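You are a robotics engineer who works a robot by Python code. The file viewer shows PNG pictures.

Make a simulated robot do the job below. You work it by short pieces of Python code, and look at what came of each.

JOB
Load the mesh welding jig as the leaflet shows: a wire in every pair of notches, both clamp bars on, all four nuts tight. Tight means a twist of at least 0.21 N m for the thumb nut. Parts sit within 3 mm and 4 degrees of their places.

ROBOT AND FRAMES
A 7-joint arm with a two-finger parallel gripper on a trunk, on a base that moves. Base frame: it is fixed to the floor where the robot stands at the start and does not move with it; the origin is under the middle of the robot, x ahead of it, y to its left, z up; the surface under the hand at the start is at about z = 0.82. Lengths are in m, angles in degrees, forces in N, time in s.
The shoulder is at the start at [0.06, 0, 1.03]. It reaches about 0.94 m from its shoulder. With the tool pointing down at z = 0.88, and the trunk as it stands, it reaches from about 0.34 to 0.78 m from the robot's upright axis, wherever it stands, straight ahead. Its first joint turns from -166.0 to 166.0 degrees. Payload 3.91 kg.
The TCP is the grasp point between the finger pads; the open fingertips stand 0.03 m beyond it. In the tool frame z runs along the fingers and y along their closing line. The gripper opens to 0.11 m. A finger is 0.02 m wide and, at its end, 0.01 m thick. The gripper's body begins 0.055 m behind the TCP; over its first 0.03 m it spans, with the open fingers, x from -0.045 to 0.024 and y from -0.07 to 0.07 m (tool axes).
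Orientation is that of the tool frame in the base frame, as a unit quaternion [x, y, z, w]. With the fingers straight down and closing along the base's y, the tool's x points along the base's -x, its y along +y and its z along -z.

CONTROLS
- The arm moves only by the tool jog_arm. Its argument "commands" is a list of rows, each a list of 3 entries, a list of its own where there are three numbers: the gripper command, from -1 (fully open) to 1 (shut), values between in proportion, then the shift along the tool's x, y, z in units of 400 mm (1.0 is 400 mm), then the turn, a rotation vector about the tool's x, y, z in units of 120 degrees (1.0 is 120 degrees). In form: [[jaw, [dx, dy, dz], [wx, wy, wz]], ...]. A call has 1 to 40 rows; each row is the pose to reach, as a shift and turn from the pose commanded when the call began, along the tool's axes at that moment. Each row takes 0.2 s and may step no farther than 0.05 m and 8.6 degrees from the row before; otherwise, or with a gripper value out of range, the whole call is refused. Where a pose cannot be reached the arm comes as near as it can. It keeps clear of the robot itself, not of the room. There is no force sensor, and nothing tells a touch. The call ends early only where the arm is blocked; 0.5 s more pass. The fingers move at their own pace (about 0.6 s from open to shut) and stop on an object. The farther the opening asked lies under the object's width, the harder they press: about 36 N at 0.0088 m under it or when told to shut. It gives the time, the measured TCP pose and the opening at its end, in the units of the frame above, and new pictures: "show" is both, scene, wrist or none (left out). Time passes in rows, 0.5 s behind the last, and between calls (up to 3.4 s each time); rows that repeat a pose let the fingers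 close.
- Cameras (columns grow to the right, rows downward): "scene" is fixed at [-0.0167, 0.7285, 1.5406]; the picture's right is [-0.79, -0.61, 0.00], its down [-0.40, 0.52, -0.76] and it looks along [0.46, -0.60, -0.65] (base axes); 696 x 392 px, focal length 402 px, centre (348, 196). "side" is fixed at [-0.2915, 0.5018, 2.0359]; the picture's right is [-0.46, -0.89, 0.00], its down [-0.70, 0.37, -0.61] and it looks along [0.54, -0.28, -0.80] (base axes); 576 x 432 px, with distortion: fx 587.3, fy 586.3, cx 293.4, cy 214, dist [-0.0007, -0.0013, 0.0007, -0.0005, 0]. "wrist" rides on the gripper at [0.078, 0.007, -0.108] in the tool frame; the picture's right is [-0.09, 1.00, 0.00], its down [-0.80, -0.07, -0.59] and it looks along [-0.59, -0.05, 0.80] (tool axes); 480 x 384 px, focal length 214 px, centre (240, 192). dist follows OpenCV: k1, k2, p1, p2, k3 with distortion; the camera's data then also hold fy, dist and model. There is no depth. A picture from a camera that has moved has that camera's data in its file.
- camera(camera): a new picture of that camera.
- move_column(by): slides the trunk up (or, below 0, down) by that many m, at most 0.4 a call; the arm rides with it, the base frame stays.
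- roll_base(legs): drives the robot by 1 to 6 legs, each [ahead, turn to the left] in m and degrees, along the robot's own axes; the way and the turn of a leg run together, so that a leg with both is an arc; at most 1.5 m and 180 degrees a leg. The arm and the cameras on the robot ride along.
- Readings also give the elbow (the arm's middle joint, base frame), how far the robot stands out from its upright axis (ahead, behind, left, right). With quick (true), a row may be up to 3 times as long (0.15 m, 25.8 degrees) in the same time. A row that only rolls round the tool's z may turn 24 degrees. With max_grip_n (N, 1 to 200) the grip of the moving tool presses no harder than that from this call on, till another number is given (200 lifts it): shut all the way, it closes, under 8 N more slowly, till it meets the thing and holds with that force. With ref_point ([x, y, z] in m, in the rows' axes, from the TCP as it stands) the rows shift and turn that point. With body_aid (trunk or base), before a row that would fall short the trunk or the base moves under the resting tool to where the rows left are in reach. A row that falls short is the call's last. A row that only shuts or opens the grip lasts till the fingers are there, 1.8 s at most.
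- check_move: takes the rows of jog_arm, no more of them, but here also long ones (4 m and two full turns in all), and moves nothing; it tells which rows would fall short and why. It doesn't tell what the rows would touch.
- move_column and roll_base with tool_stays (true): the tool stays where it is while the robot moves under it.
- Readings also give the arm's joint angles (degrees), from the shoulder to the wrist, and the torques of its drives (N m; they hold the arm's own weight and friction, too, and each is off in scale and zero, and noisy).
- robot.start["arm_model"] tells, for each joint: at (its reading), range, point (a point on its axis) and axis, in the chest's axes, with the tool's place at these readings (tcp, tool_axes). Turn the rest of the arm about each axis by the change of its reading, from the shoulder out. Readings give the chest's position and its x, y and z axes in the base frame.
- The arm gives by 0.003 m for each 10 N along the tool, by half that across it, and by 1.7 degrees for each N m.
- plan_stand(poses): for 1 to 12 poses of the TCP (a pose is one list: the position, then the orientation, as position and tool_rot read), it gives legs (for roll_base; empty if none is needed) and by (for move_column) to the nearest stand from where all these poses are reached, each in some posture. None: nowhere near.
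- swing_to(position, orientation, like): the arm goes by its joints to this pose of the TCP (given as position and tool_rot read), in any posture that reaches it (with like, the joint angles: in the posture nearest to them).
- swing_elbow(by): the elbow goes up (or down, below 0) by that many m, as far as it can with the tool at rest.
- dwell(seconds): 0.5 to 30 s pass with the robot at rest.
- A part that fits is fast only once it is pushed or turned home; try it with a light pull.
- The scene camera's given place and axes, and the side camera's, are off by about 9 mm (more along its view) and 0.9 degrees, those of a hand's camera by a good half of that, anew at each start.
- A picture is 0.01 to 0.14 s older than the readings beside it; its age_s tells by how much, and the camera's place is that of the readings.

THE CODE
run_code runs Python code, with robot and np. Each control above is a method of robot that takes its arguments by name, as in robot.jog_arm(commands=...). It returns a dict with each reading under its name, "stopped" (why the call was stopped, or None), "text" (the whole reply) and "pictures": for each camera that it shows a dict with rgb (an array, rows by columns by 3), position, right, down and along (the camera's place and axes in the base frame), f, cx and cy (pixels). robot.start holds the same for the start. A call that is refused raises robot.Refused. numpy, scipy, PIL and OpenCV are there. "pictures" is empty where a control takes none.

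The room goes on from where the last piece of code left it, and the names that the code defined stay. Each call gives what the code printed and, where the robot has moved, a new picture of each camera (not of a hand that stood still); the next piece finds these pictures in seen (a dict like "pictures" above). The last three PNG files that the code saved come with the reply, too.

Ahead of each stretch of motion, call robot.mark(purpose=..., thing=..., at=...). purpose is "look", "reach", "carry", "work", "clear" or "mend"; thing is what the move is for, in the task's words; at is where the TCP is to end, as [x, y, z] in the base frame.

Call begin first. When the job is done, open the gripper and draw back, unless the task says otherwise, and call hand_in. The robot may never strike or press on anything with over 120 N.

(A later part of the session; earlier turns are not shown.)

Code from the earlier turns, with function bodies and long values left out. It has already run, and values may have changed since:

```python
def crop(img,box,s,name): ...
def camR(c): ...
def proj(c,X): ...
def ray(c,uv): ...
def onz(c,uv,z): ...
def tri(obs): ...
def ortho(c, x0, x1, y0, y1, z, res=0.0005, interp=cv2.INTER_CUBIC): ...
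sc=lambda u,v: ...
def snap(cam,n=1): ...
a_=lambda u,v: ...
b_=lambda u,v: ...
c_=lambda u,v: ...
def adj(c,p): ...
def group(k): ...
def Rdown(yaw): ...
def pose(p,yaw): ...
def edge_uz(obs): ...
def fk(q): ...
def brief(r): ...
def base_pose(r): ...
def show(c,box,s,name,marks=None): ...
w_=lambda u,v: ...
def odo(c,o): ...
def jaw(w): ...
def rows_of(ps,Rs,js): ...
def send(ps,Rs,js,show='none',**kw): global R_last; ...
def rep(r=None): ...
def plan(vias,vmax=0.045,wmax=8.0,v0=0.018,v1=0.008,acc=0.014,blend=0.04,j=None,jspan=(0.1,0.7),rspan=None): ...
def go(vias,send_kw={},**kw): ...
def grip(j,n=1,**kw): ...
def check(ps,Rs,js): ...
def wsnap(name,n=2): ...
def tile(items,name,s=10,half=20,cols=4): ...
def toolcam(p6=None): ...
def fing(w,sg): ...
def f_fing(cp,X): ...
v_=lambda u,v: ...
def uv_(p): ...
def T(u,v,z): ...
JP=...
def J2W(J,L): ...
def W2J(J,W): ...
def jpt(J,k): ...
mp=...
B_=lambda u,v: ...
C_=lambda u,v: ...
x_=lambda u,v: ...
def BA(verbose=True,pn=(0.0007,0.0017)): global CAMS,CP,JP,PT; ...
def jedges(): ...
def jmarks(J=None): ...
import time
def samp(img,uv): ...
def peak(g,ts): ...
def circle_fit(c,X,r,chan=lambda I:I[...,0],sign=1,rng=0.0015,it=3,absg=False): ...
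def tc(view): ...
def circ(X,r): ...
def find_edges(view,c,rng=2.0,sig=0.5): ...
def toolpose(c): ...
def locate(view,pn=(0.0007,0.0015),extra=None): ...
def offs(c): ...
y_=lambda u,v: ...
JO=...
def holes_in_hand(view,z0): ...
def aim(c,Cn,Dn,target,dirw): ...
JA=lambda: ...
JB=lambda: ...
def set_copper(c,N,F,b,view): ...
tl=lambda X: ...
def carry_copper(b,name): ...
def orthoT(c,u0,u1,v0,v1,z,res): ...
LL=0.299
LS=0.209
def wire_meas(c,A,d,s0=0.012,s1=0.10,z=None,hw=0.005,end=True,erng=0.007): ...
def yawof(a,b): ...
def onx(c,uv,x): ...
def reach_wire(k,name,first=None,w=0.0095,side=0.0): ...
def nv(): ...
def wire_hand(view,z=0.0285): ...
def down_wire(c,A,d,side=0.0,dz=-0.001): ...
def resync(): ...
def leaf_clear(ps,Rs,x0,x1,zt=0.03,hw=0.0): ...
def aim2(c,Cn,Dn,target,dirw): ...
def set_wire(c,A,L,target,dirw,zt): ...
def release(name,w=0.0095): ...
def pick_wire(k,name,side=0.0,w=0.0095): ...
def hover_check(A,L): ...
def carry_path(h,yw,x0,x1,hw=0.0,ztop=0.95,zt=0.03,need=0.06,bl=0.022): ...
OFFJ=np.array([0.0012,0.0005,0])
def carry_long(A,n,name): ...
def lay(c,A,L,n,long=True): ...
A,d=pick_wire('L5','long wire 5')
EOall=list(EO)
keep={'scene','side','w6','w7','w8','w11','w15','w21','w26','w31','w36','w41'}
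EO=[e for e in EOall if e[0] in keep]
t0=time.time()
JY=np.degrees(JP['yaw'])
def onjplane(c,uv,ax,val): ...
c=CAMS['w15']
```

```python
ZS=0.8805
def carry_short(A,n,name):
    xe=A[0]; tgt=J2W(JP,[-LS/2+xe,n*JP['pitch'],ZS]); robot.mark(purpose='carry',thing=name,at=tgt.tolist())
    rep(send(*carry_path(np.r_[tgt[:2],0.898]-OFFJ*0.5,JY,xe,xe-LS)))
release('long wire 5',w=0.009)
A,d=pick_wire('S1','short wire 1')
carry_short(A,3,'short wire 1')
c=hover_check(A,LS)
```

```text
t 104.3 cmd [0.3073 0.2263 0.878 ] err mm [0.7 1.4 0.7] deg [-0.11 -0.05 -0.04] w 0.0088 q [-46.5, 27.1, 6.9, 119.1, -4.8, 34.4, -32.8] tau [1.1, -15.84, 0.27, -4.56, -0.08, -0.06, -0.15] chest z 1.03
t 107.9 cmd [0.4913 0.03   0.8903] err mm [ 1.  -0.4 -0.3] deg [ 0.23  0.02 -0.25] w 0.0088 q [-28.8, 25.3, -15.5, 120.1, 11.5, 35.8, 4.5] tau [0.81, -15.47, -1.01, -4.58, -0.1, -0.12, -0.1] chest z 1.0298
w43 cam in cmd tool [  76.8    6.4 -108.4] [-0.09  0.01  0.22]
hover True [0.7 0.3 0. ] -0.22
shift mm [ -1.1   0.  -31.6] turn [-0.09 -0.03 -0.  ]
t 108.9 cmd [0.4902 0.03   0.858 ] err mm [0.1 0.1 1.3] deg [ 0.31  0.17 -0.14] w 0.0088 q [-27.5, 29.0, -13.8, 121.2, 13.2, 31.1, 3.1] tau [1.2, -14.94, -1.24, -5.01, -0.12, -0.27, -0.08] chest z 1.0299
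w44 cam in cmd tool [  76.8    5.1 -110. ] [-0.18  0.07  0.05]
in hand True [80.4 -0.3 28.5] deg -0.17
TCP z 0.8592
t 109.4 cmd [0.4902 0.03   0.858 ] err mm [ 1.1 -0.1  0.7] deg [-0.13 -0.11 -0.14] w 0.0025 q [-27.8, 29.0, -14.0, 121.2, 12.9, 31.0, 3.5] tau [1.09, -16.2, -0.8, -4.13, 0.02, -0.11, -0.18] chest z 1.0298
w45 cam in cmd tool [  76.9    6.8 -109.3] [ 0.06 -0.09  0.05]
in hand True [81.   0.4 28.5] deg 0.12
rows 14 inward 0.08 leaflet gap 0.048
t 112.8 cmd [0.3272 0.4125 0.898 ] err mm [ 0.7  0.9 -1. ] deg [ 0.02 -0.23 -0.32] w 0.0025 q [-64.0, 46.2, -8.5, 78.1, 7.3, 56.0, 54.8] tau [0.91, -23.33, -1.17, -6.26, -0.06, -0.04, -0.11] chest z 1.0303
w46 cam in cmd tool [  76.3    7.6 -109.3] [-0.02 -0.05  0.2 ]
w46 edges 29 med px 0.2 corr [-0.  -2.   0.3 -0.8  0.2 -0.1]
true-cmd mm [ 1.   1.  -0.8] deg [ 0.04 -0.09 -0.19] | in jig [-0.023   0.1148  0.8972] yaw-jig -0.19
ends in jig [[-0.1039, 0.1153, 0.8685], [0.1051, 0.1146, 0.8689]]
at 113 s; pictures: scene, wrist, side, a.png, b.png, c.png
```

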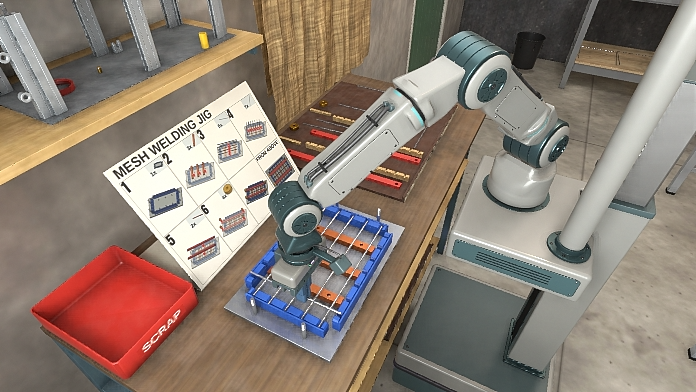

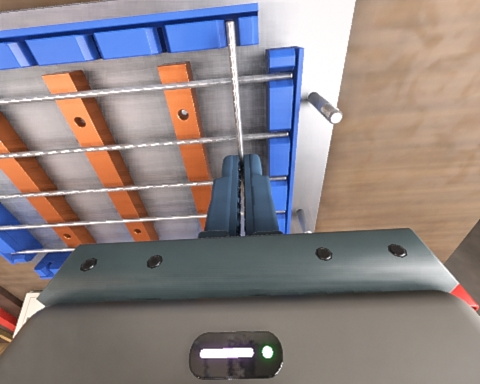

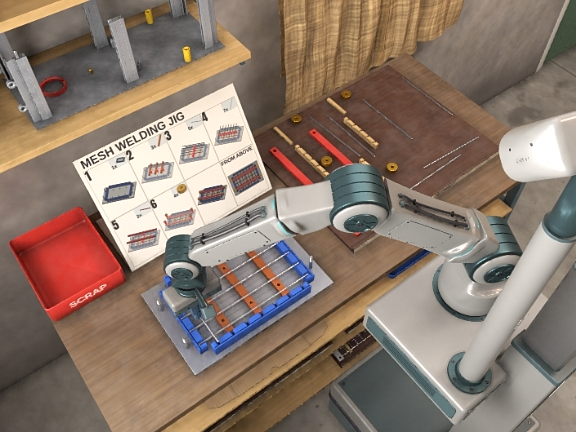

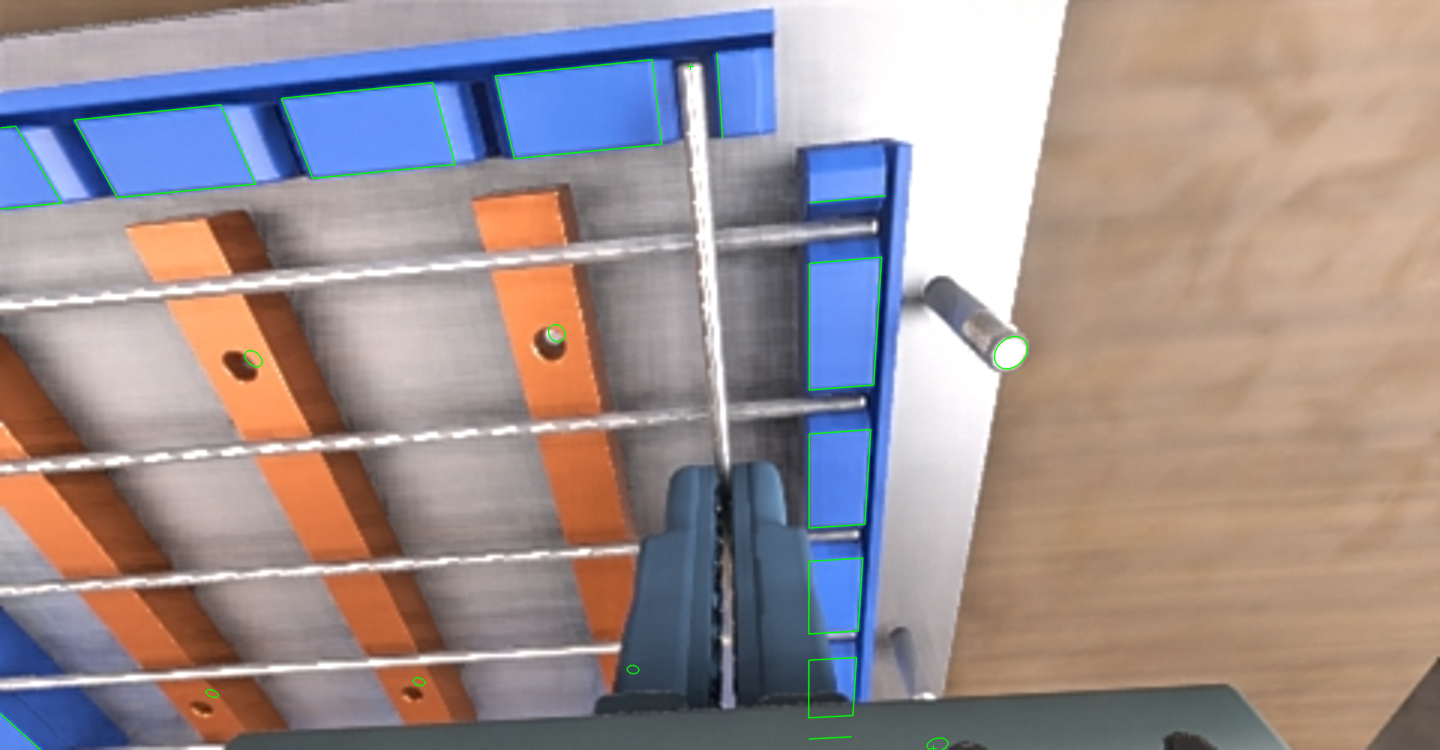

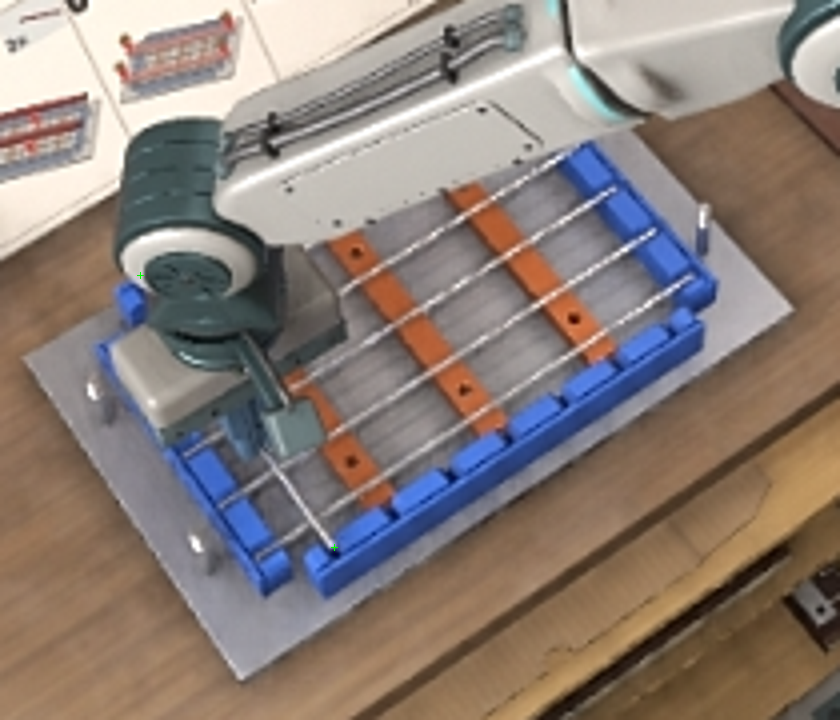

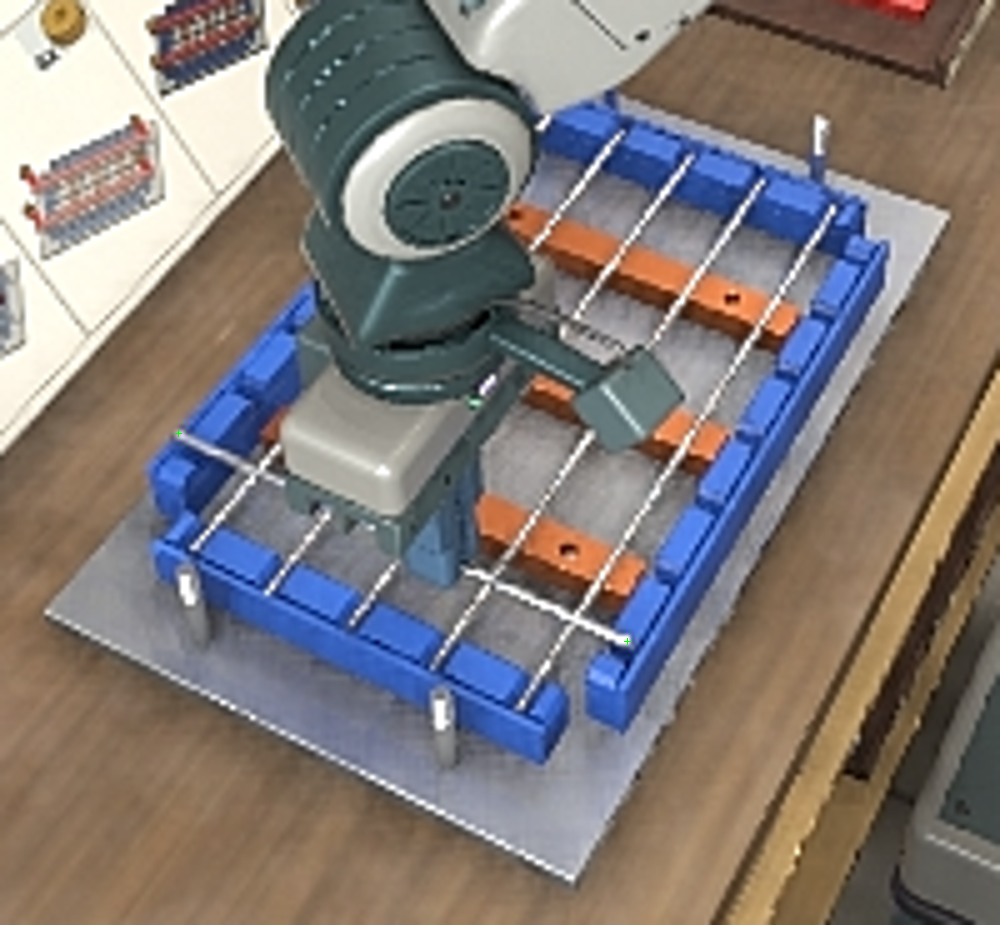

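```python
JO.append(('w46',mp['s4'],np.array([1010,353])/3,.4))
c=lay(c,A,LS,3,False)
release('short wire 1')
A,d=pick_wire('S2','short wire 2')
carry_short(A,2,'short wire 2')
c=hover_check(A,LS)
```

```text
shift mm [ -0.4  -1.  -16.7] turn [-0.04  0.09  0.19]
t 113.6 cmd [0.3268 0.4116 0.8809] err mm [2.4 1.  0.6] deg [ 0.17 -0.31 -0.39] w 0.0025 q [-63.8, 47.2, -8.2, 79.0, 7.4, 53.9, 54.5] tau [1.41, -20.55, -0.96, -6.05, 0.02, 0.0, -0.08] chest z 1.0304
w47 cam in cmd tool [  76.8    6.9 -109.4] [-0.19 -0.19  0.34]
w47 edges 27 med px 0.21 corr [ 0.2 -1.   0.1 -0.4 -0.7 -1.5]
true-cmd mm [1.5 0.6 0.1] deg [ 0.13 -0.18 -0.3 ] | in jig [-0.0231  0.1134  0.8811] yaw-jig -0.11
ends in jig [[-0.1041, 0.1138, 0.8524], [0.1049, 0.1134, 0.8528]]
t 114.2 cmd [0.3268 0.4116 0.8809] err mm [ 1.7 -0.2  0.1] deg [ 0.17 -0.31 -0.39] w 0.0089 q [-63.8, 47.3, -8.2, 79.2, 7.4, 53.8, 54.4] tau [0.7, -22.7, -1.38, -6.63, -0.04, 0.04, -0.07] chest z 1.0303
t 118.4 cmd [ 0.6814 -0.1474  0.8903] err mm [ 1.9 -0.1  0.7] deg [ 0.01 -0.11 -0.14] w 0.0089 q [0.9, 41.8, -12.4, 88.7, 10.7, 50.6, -20.9] tau [0.49, -21.82, -1.52, -5.81, -0.09, -0.12, -0.09] chest z 1.0295
w48 cam in cmd tool [  78.1    7.  -108.7] [ 0.18 -0.01  0.18]
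hover True [-0.5 -0.3  0. ] 0.12
shift mm [ -1.1  -0.2 -31.9] turn [0.17 0.06 0.3 ]
t 119.5 cmd [ 0.6804 -0.1475  0.858 ] err mm [-1.1  0.7  0.7] deg [-0.16 -0.17  0.01] w 0.0089 q [1.4, 44.2, -11.6, 90.0, 11.1, 46.8, -21.7] tau [1.14, -21.83, -1.51, -5.51, -0.04, -0.14, -0.14] chest z 1.0295
w49 cam in cmd tool [  79.7    8.  -109.7] [ 0.3  -0.1   0.05]
in hand True [80.7 -0.2 28.5] deg -0.21
TCP z 0.8589
t 120.1 cmd [ 0.6804 -0.1475  0.858 ] err mm [-0.9  0.6  0.6] deg [-0.16 -0.17  0.01] w 0.0023 q [1.4, 44.2, -11.6, 90.0, 11.1, 46.7, -21.7] tau [0.87, -21.29, -1.67, -5.64, -0.1, -0.01, -0.1] chest z 1.0295
w50 cam in cmd tool [  79.6    7.8 -109.6] [ 0.3  -0.13  0.06]
in hand True [80.6  0.4 28.5] deg 0.18
rows 19 inward 0.08 leaflet gap 0.062
t 124.4 cmd [0.3332 0.375  0.898 ] err mm [ 3.2 -0.5 -1.4] deg [ 0.23  0.02 -0.21] w 0.0023 q [-60.2, 41.6, -5.2, 86.9, 4.6, 51.6, 54.2] tau [0.89, -21.72, -0.6, -6.15, -0.08, -0.1, -0.13] chest z 1.0298
w51 cam in cmd tool [  75.1    5.8 -108.1] [-0.1   0.16  0.2 ]
w51 edges 41 med px 0.17 corr [ 0.8 -1.2  0.1  0.4 -0.6 -0.3]
true-cmd mm [ 2.3  0.3 -1.8] deg [ 0.03  0.2  -0.2 ] | in jig [-0.0221  0.0758  0.8962] yaw-jig -0.2
ends in jig [[-0.1029, 0.0763, 0.868], [0.1061, 0.0756, 0.8673]]
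at 124 s; pictures: scene, wrist, side, a.png, b.png, c.png
```

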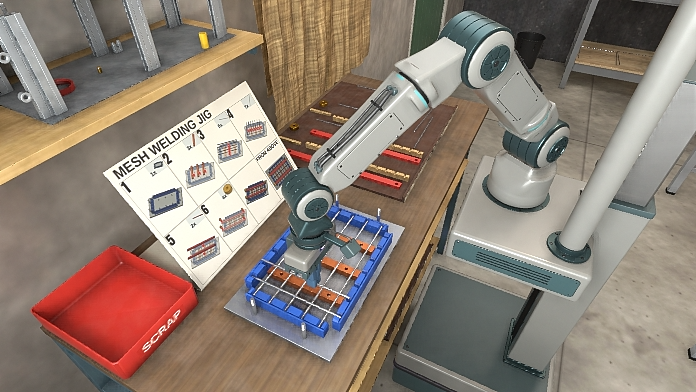

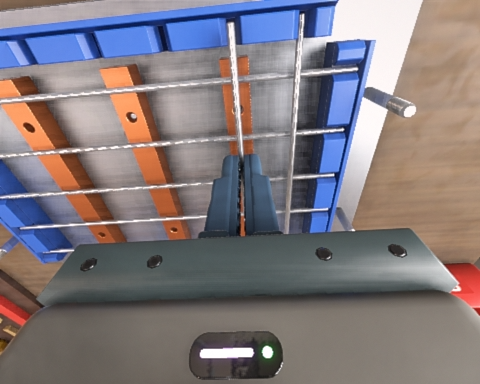

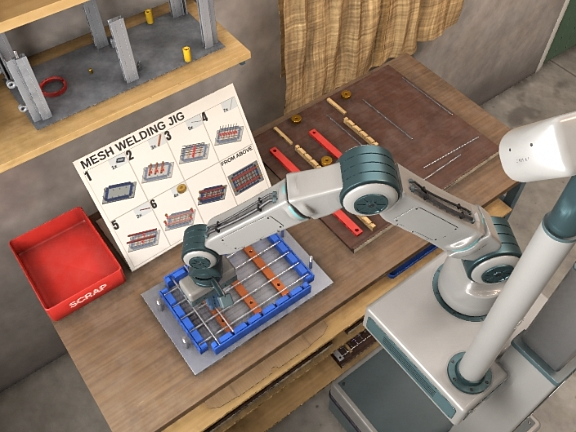

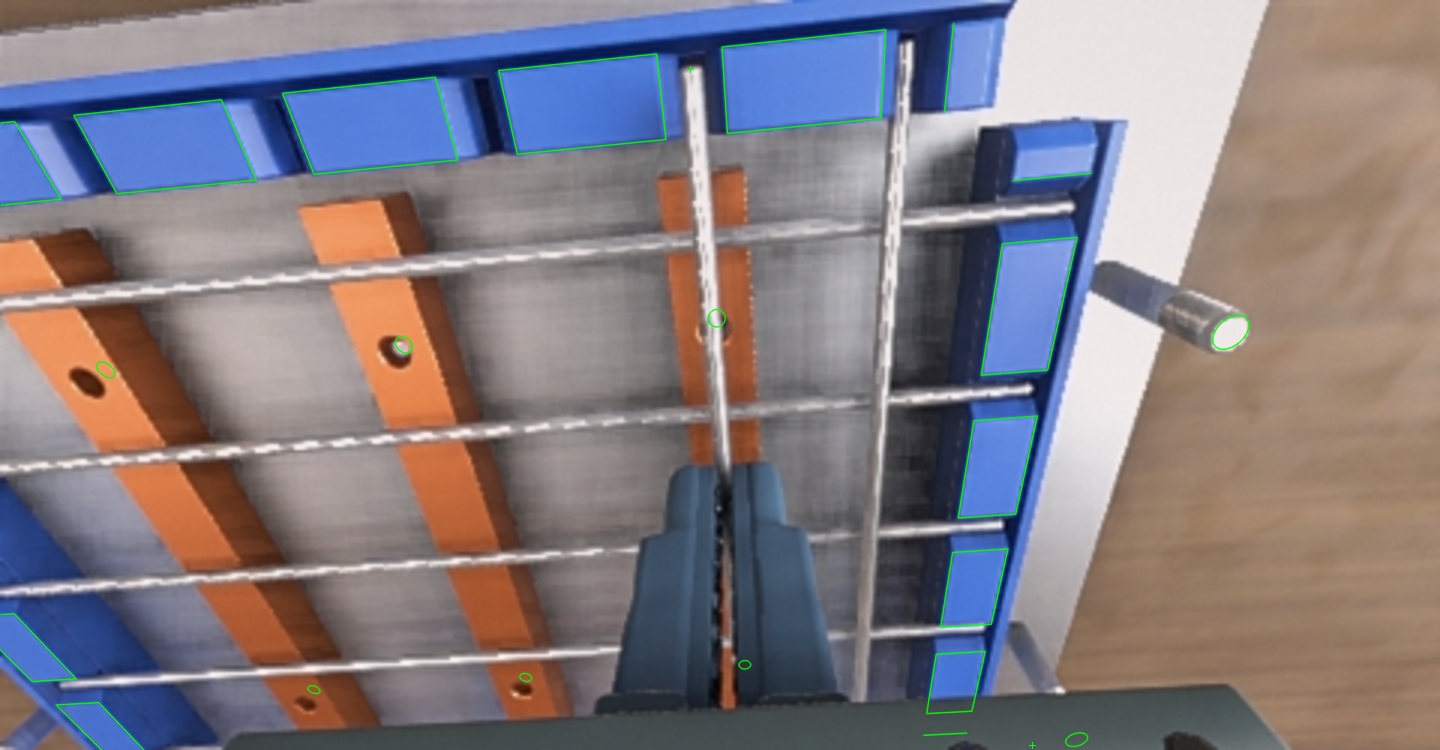

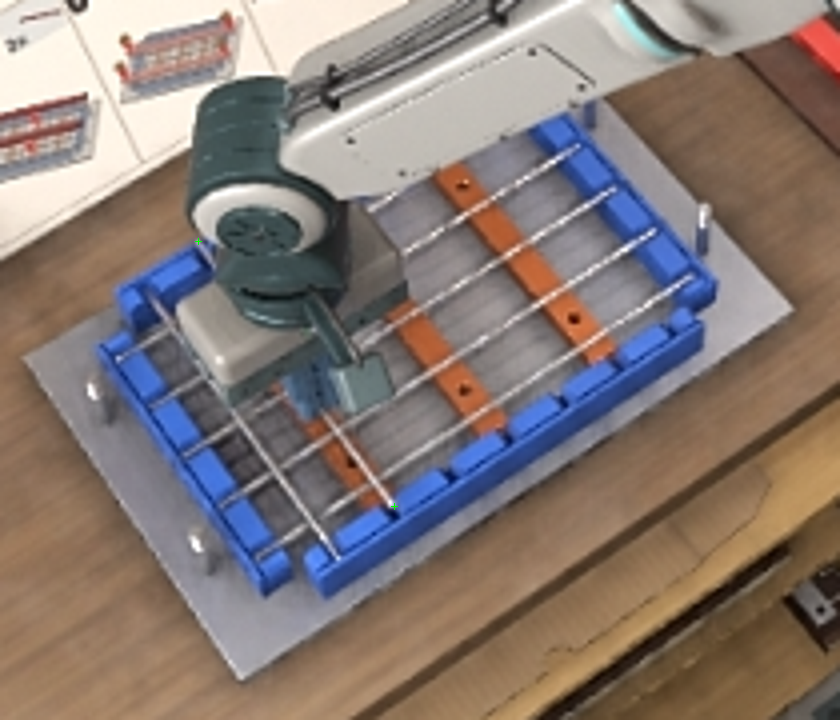

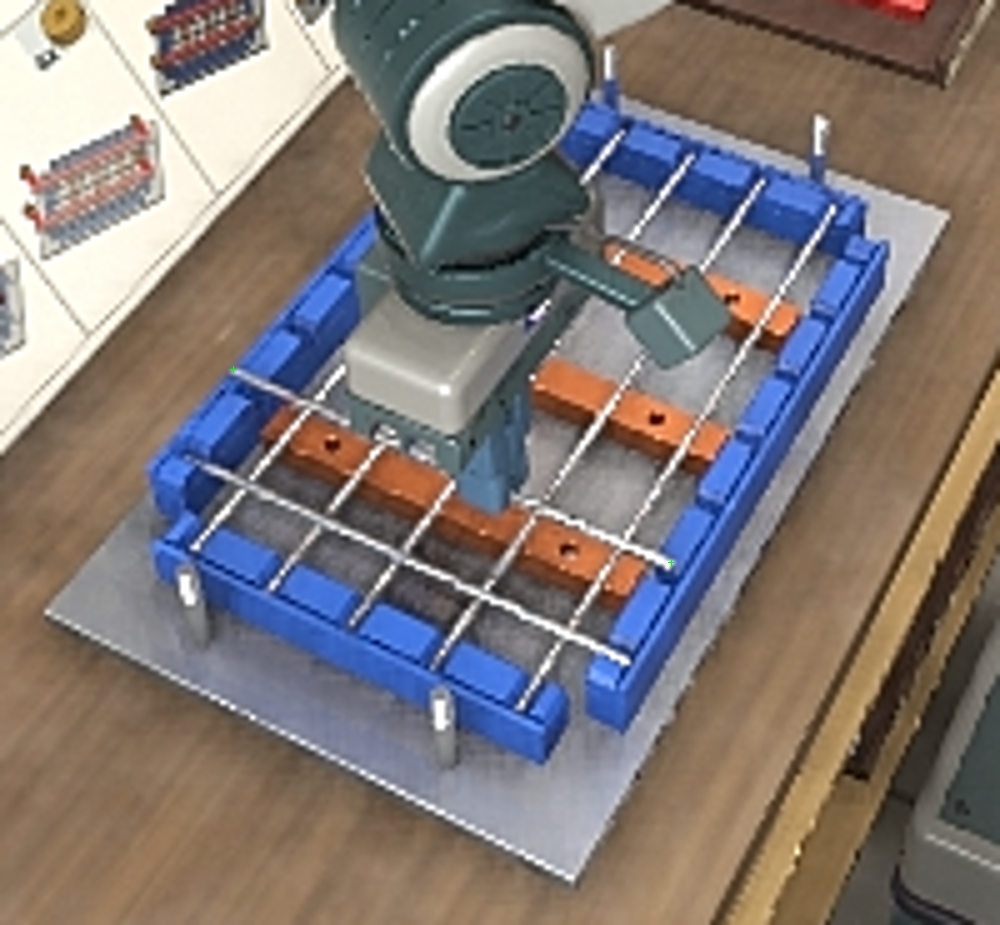

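```python
ZS=0.881; OFFJ=np.array([0.003,0.0008,-0.001])
JO.append(('w51',mp['s4'],np.array([1231,332])/3,.4))
c=lay(c,A,LS,2,False)
release('short wire 2')
A,d=pick_wire('S3','short wire 3',side=0.0005)
carry_short(A,1,'short wire 3')
c=hover_check(A,LS)
```

```text
shift mm [ -1.7  -0.2 -15.2] turn [-0.03 -0.2   0.2 ]
t 125.5 cmd [0.3315 0.3747 0.8819] err mm [1.4 0.3 0.1] deg [ 0.07 -0.26  0.06] w 0.0023 q [-60.7, 42.7, -5.3, 87.6, 4.1, 49.7, 54.5] tau [0.89, -20.43, -0.46, -6.05, -0.1, -0.1, -0.14] chest z 1.0299
w52 cam in cmd tool [  76.9    6.6 -107.9] [ 0.09 -0.17  0.1 ]
w52 edges 36 med px 0.2 corr [ 0.4 -0.2 -0.8  0.8  0.6 -2.3]
true-cmd mm [ 1.4  0.4 -0.3] deg [-0.11 -0.14  0.03] | in jig [-0.0248  0.0762  0.8816] yaw-jig 0.23
ends in jig [[-0.1053, 0.076, 0.8527], [0.1037, 0.0768, 0.8538]]
t 126.4 cmd [0.3315 0.3747 0.8819] err mm [ 0.5  1.3 -1. ] deg [ 0.06 -0.15 -0.05] w 0.0089 q [-60.7, 42.8, -5.2, 87.5, 4.2, 49.8, 54.5] tau [0.59, -21.34, -0.88, -6.26, -0.11, -0.12, -0.09] chest z 1.0298
t 130.7 cmd [ 0.6618 -0.1875  0.8903] err mm [-0.2  0.2  1.2] deg [ 0.26 -0.32 -0.21] w 0.0089 q [3.9, 39.4, -13.6, 93.6, 11.9, 48.2, -23.1] tau [0.38, -20.83, -1.73, -5.53, -0.13, -0.15, -0.08] chest z 1.0304
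w53 cam in cmd tool [  77.8    6.5 -108.7] [-0.08 -0.19  0.31]
hover True [ 1.4 -1.2  0. ] -0.25
shift mm [  0.2  -1.4 -32.2] turn [-0.11  0.17  0.06]
t 131.6 cmd [ 0.662  -0.1889  0.858 ] err mm [-1.4  0.4  0.1] deg [ 0.1  -0.06 -0.27] w 0.0089 q [4.4, 42.4, -12.9, 94.1, 12.3, 45.0, -23.5] tau [1.04, -20.51, -1.34, -5.41, 0.0, -0.1, -0.17] chest z 1.0304
w54 cam in cmd tool [  78.7    6.8 -110.3] [0.02 0.07 0.31]
in hand True [80.9  0.6 28.5] deg -0.07
TCP z 0.8588
t 132.2 cmd [ 0.662  -0.1889  0.858 ] err mm [-1.4  0.6 -0.1] deg [ 0.1  -0.06 -0.27] w 0.0025 q [4.4, 42.4, -12.9, 94.1, 12.3, 45.0, -23.5] tau [0.93, -20.72, -1.82, -5.8, -0.09, -0.03, -0.1] chest z 1.0304
w55 cam in cmd tool [  78.8    7.  -110. ] [0.03 0.05 0.31]
in hand True [80.8  0.4 28.5] deg 0.08
rows 18 inward 0.04 leaflet gap 0.068
t 136.3 cmd [0.3389 0.3374 0.8985] err mm [-1.   0.4 -0.5] deg [ 0.14 -0.33  0.03] w 0.0025 q [-58.1, 37.3, -4.3, 94.9, 3.3, 47.6, 53.0] tau [1.05, -20.24, -0.67, -6.01, -0.05, -0.08, -0.12] chest z 1.0302
w56 cam in cmd tool [  78.8    6.4 -107.1] [-0.17 -0.21 -0.07]
w56 edges 45 med px 0.18 corr [ 1.2 -0.3 -0.1 -0.1 -2.8 -1.4]
true-cmd mm [-0.1  1.1 -1.5] deg [ 0.03 -0.2   0.04] | in jig [-0.0252  0.039   0.897 ] yaw-jig 0.04
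ends in jig [[-0.1059, 0.0392, 0.8682], [0.1031, 0.0393, 0.8689]]
at 136 s; pictures: scene, wrist, side, a.png, b.png, c.png
```

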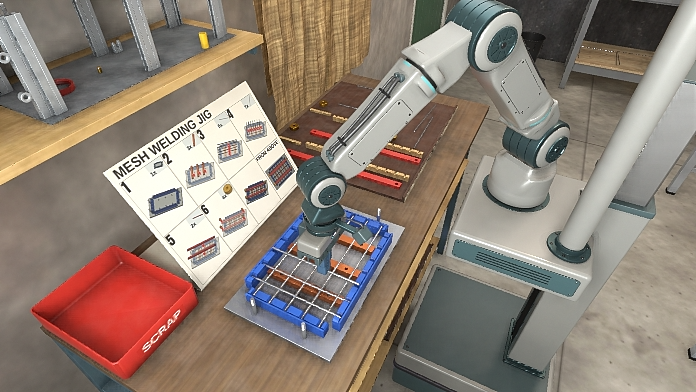

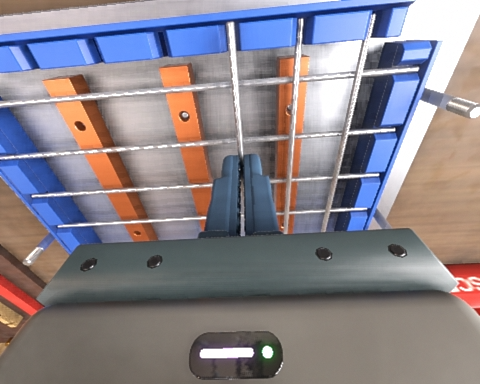

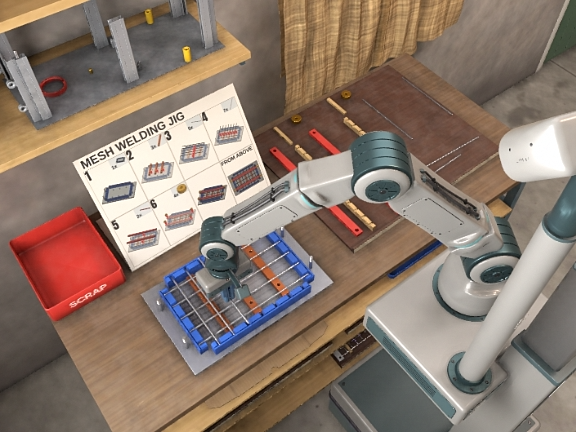

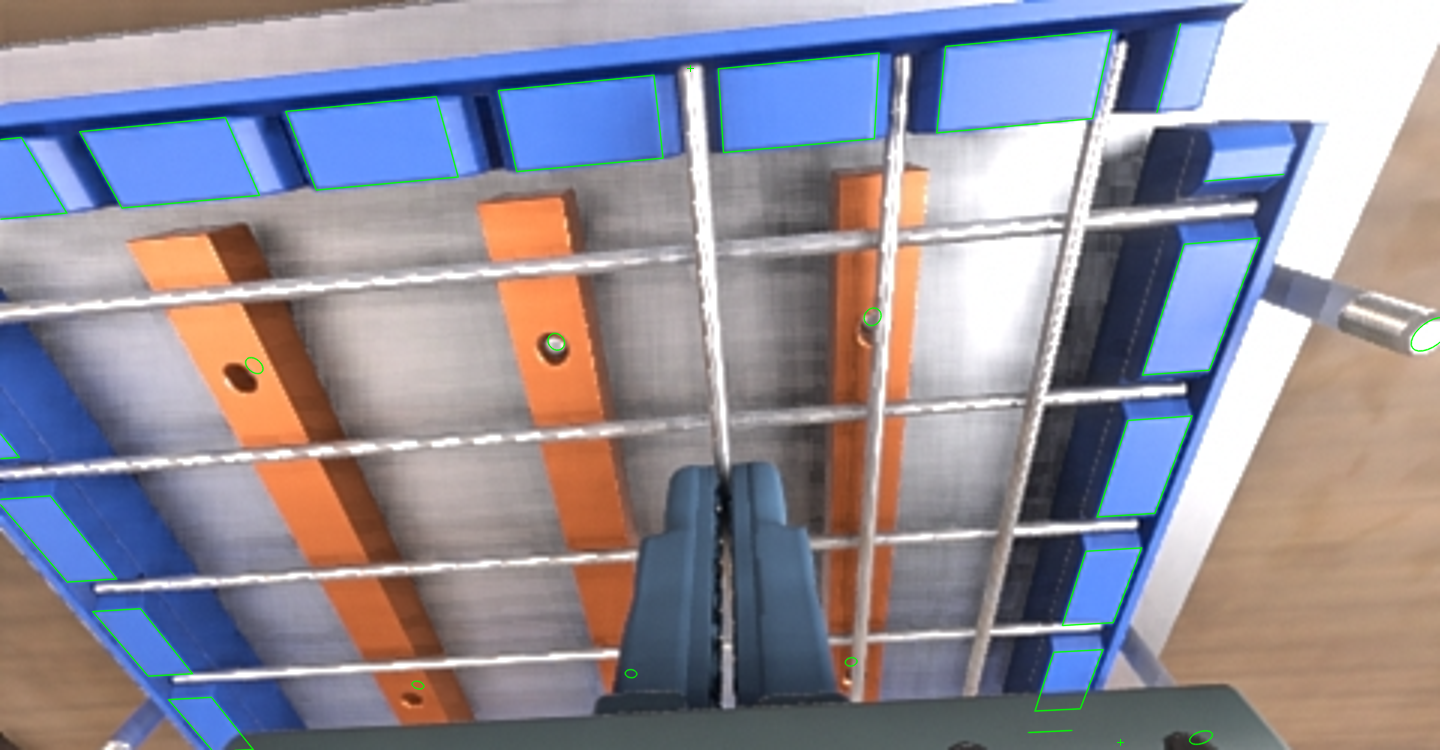

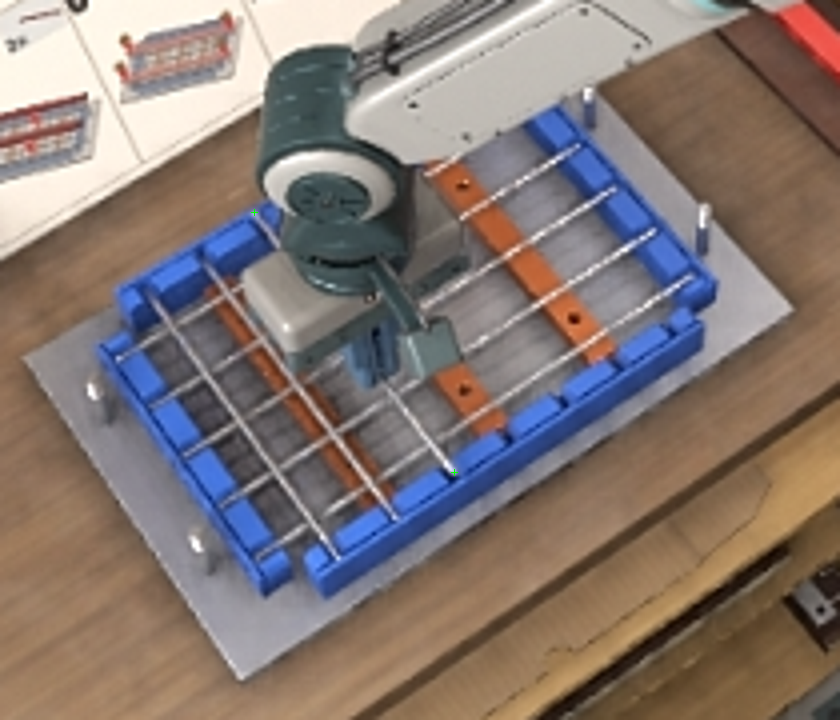

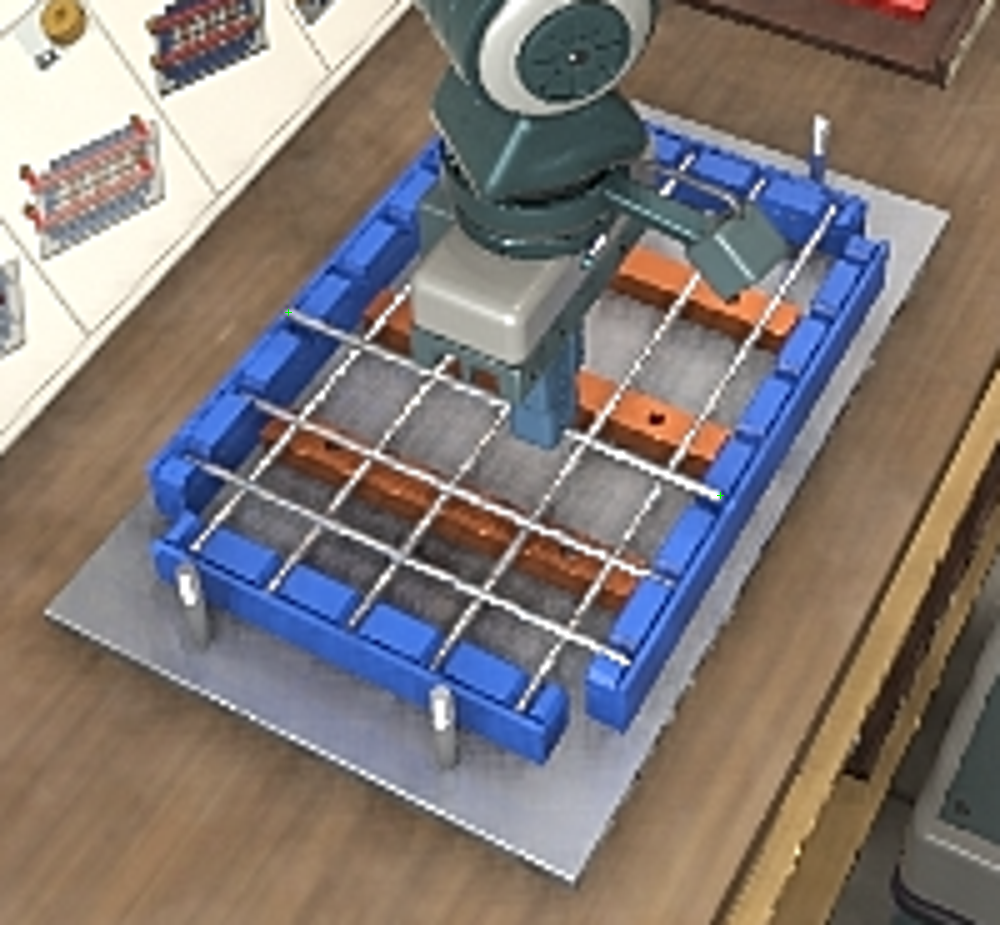

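```python
OFFJ=np.array([0.002,0.0012,-0.002])
c=lay(c,A,LS,1,False)
release('short wire 3')
A,d=pick_wire('S4','short wire 4')
carry_short(A,0,'short wire 4')
c=hover_check(A,LS)
```

```text
shift mm [  1.7  -0.9 -16. ] turn [-0.03  0.2  -0.04]
t 137.4 cmd [0.3406 0.3364 0.8818] err mm [1.5 1.  0. ] deg [ 0.02 -0.08  0.07] w 0.0025 q [-57.5, 39.0, -4.0, 94.9, 3.5, 46.4, 52.4] tau [0.91, -20.1, -0.89, -5.65, -0.14, -0.18, -0.16] chest z 1.0302
w57 cam in cmd tool [  77.1    8.6 -108.3] [ 0.14 -0.14 -0.04]
w57 edges 38 med px 0.21 corr [-0.5 -0.  -0.2  2.1 -1.2 -0.9]
true-cmd mm [ 1.2  1.4 -0.4] deg [-0.21 -0.04  0.04] | in jig [-0.0223  0.0378  0.8814] yaw-jig 0.0
ends in jig [[-0.1032, 0.0379, 0.8532], [0.1058, 0.0379, 0.8525]]
t 138.3 cmd [0.3406 0.3364 0.8818] err mm [ 1.6  1.2 -0.3] deg [ 0.02 -0.08  0.07] w 0.009 q [-57.5, 39.0, -4.0, 94.8, 3.5, 46.4, 52.4] tau [0.56, -20.39, -0.65, -5.81, -0.05, -0.02, -0.11] chest z 1.0302
t 142.8 cmd [ 0.6708 -0.3176  0.8903] err mm [0.1 0.8 2.2] deg [0.1  0.13 0.06] w 0.009 q [17.7, 43.4, -13.1, 85.5, 11.4, 52.6, -35.4] tau [0.55, -20.61, -1.66, -6.19, -0.08, -0.08, -0.06] chest z 1.0303
w58 cam in cmd tool [  79.     4.8 -110.7] [0.04 0.2  0.08]
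hover True [-0.3 -1.6  0. ] -0.54
shift mm [  0.1  -0.2 -33.6] turn [ 0.08 -0.18 -0.45]
t 143.8 cmd [ 0.6709 -0.3178  0.858 ] err mm [0.7 0.6 0.6] deg [ 0.3  -0.12 -0.05] w 0.009 q [18.3, 46.0, -12.2, 86.6, 12.3, 48.5, -35.7] tau [0.68, -21.83, -1.53, -5.64, -0.03, -0.11, -0.05] chest z 1.0303
w59 cam in cmd tool [  77.8    6.4 -109. ] [-0.12 -0.14  0.18]
in hand True [82.  -0.8 28.5] deg 0.17
TCP z 0.8585
t 144.4 cmd [ 0.6709 -0.3178  0.858 ] err mm [0.7 0.6 0.5] deg [ 0.3  -0.12 -0.05] w 0.0026 q [18.3, 46.0, -12.2, 86.6, 12.3, 48.5, -35.7] tau [0.95, -21.85, -1.6, -5.98, -0.05, -0.07, -0.1] chest z 1.0303
w60 cam in cmd tool [  77.8    6.5 -109. ] [-0.12 -0.15  0.18]
in hand True [82.   0.4 28.5] deg 0.04
rows 20 inward 0 leaflet gap 0.075
t 149.0 cmd [0.347  0.2999 0.899 ] err mm [ 0.1  1.9 -0.4] deg [ 0.23  0.02 -0.21] w 0.0026 q [-55.0, 33.7, -3.6, 101.6, 3.0, 44.6, 50.6] tau [1.2, -19.22, -0.55, -5.69, -0.1, 0.03, -0.15] chest z 1.0303
w61 cam in cmd tool [  76.8    6.8 -108.5] [-0.09  0.08  0.25]
w61 edges 49 med px 0.18 corr [ 0.6 -1.2 -0.1 -0.9 -0.   0.6]
true-cmd mm [ 0.7  0.8 -0.9] deg [ 0.1   0.04 -0.28] | in jig [-0.0227  0.0003  0.8981] yaw-jig -0.28
ends in jig [[-0.1047, 0.0009, 0.8696], [0.1043, -0.0001, 0.8695]]
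at 149 s; pictures: scene, wrist, side, a.png, b.png, c.png
```

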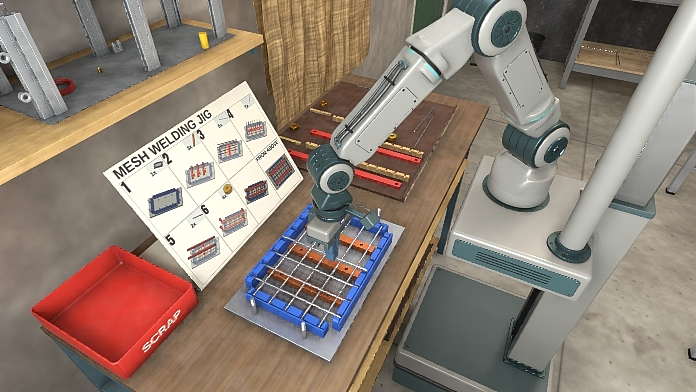

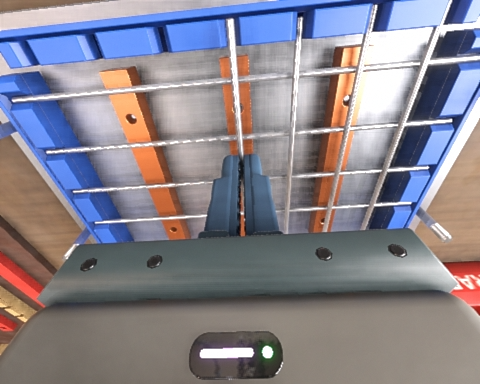

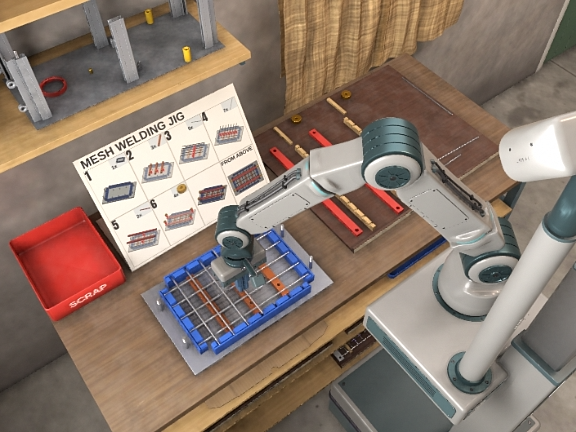

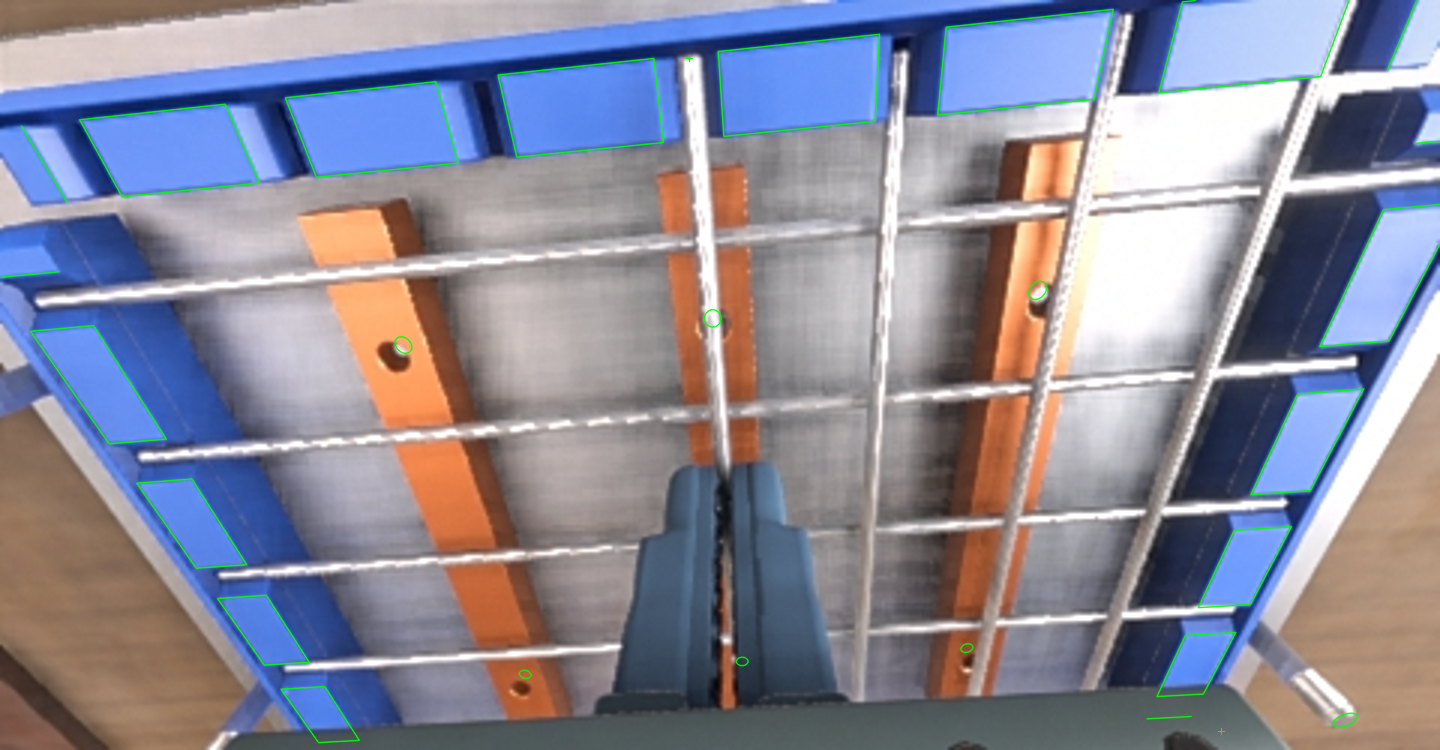

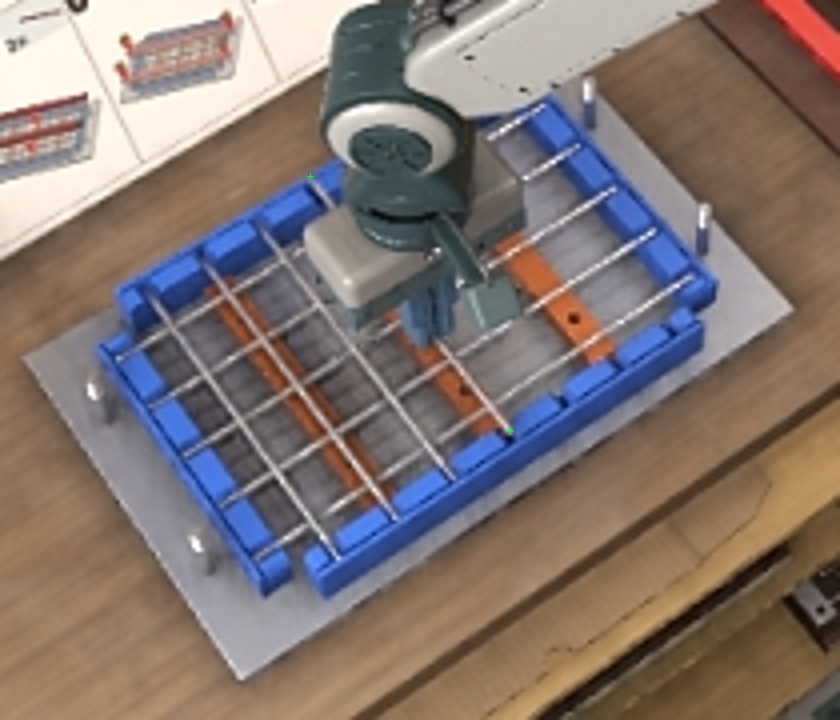

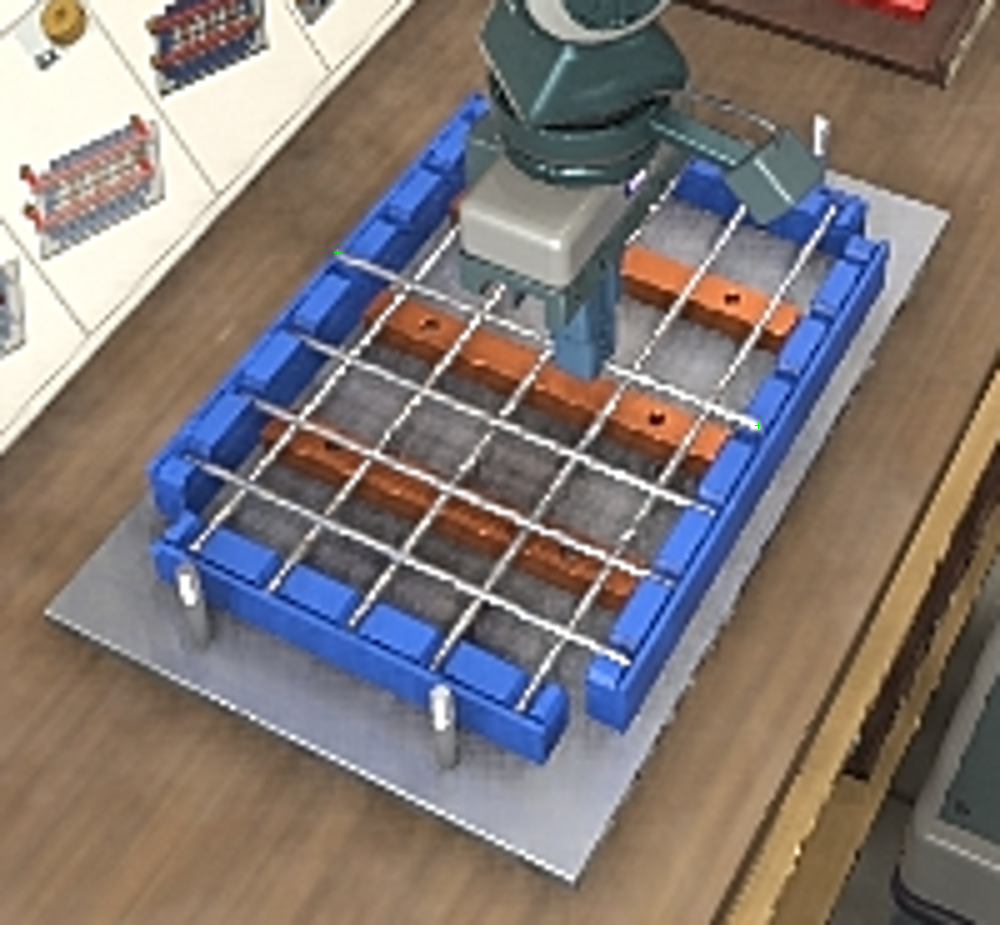

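```python
c=lay(c,A,LS,0,False)
release('short wire 4')
A,d=pick_wire('S5','short wire 5')
carry_short(A,-1,'short wire 5')
c=hover_check(A,LS)
```

```text
shift mm [  0.3  -0.4 -17.1] turn [-0.1  -0.04  0.28]
t 149.9 cmd [0.3473 0.2994 0.8815] err mm [0.5 0.9 0.1] deg [-0.1  -0.32 -0.02] w 0.0026 q [-55.2, 35.5, -3.7, 101.9, 2.5, 42.8, 50.6] tau [0.97, -17.39, -0.28, -5.45, 0.02, -0.18, -0.16] chest z 1.0304
w62 cam in cmd tool [  77.7    7.7 -108.9] [ 0.29 -0.2   0.03]
w62 edges 43 med px 0.24 corr [ 0.7 -0.5  0.2  0.9 -0.8  0.2]
true-cmd mm [ 0.9  1.3 -0.2] deg [-0.28 -0.2  -0.07] | in jig [-0.0223  0.0002  0.8813] yaw-jig 0.21
ends in jig [[-0.1042, -0.0001, 0.8526], [0.1048, 0.0007, 0.8532]]
t 150.5 cmd [0.3473 0.2994 0.8815] err mm [ 0.9  1.8 -1. ] deg [-0.1  -0.32 -0.02] w 0.0091 q [-55.2, 35.6, -3.7, 101.9, 2.6, 42.6, 50.6] tau [0.97, -19.38, -0.51, -5.51, -0.08, -0.06, -0.15] chest z 1.0303
t 155.7 cmd [ 0.7011 -0.4793  0.8903] err mm [-0.3 -0.4  0.4] deg [ 0.14 -0.22 -0.36] w 0.0091 q [32.5, 57.5, -14.1, 57.6, 13.3, 66.1, -45.9] tau [0.3, -25.5, -1.77, -6.74, -0.08, -0.07, -0.12] chest z 1.0301
w63 cam in cmd tool [  79.1    5.6 -109.7] [-0.03 -0.18  0.43]
hover True [-0.1 -0.4  0. ] -0.16
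shift mm [ -0.2   0.9 -33.1] turn [-0.06  0.17  0.27]
t 156.6 cmd [ 0.7008 -0.4784  0.858 ] err mm [0.1 0.1 0.8] deg [ 0.31 -0.38 -0.28] w 0.0091 q [32.5, 59.3, -13.5, 59.4, 13.4, 62.5, -46.5] tau [1.36, -24.45, -1.56, -6.45, -0.09, -0.05, -0.16] chest z 1.0301
w64 cam in cmd tool [  79.5    5.8 -108.7] [-0.09 -0.31  0.12]
in hand True [81.4 -1.3 28.5] deg -0.51
TCP z 0.8585
t 157.3 cmd [ 0.7008 -0.4784  0.858 ] err mm [0.2 0.2 0.9] deg [ 0.05 -0.06 -0.05] w 0.0025 q [32.3, 59.5, -13.7, 59.1, 13.1, 62.8, -46.2] tau [0.77, -24.54, -1.94, -6.55, -0.16, -0.05, -0.08] chest z 1.0301
w65 cam in cmd tool [  78.9    8.2 -109.5] [ 0.13 -0.02  0.16]
in hand True [81.   0.3 28.5] deg 0.04
rows 23 inward 0 leaflet gap 0.097
t 162.4 cmd [0.3525 0.2622 0.899 ] err mm [ 0.6  1.3 -1.3] deg [ 0.37 -0.31 -0.32] w 0.0025 q [-51.6, 30.3, -2.3, 108.1, 1.7, 41.2, 49.2] tau [0.85, -17.99, -0.34, -5.24, -0.01, -0.15, -0.13] chest z 1.0302
w66 cam in cmd tool [  77.7    8.2 -106.7] [-0.17 -0.17  0.21]
w66 edges 41 med px 0.2 corr [ 0.3 -0.6 -0.5  1.1 -1.1  1.3]
true-cmd mm [ 0.1  2.  -2. ] deg [ 0.19 -0.08 -0.31] | in jig [-0.0242 -0.0365  0.897 ] yaw-jig -0.31
ends in jig [[-0.1051, -0.0358, 0.8684], [0.1038, -0.0369, 0.8688]]
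at 162 s; pictures: scene, wrist, side, a.png, b.png, c.png
```

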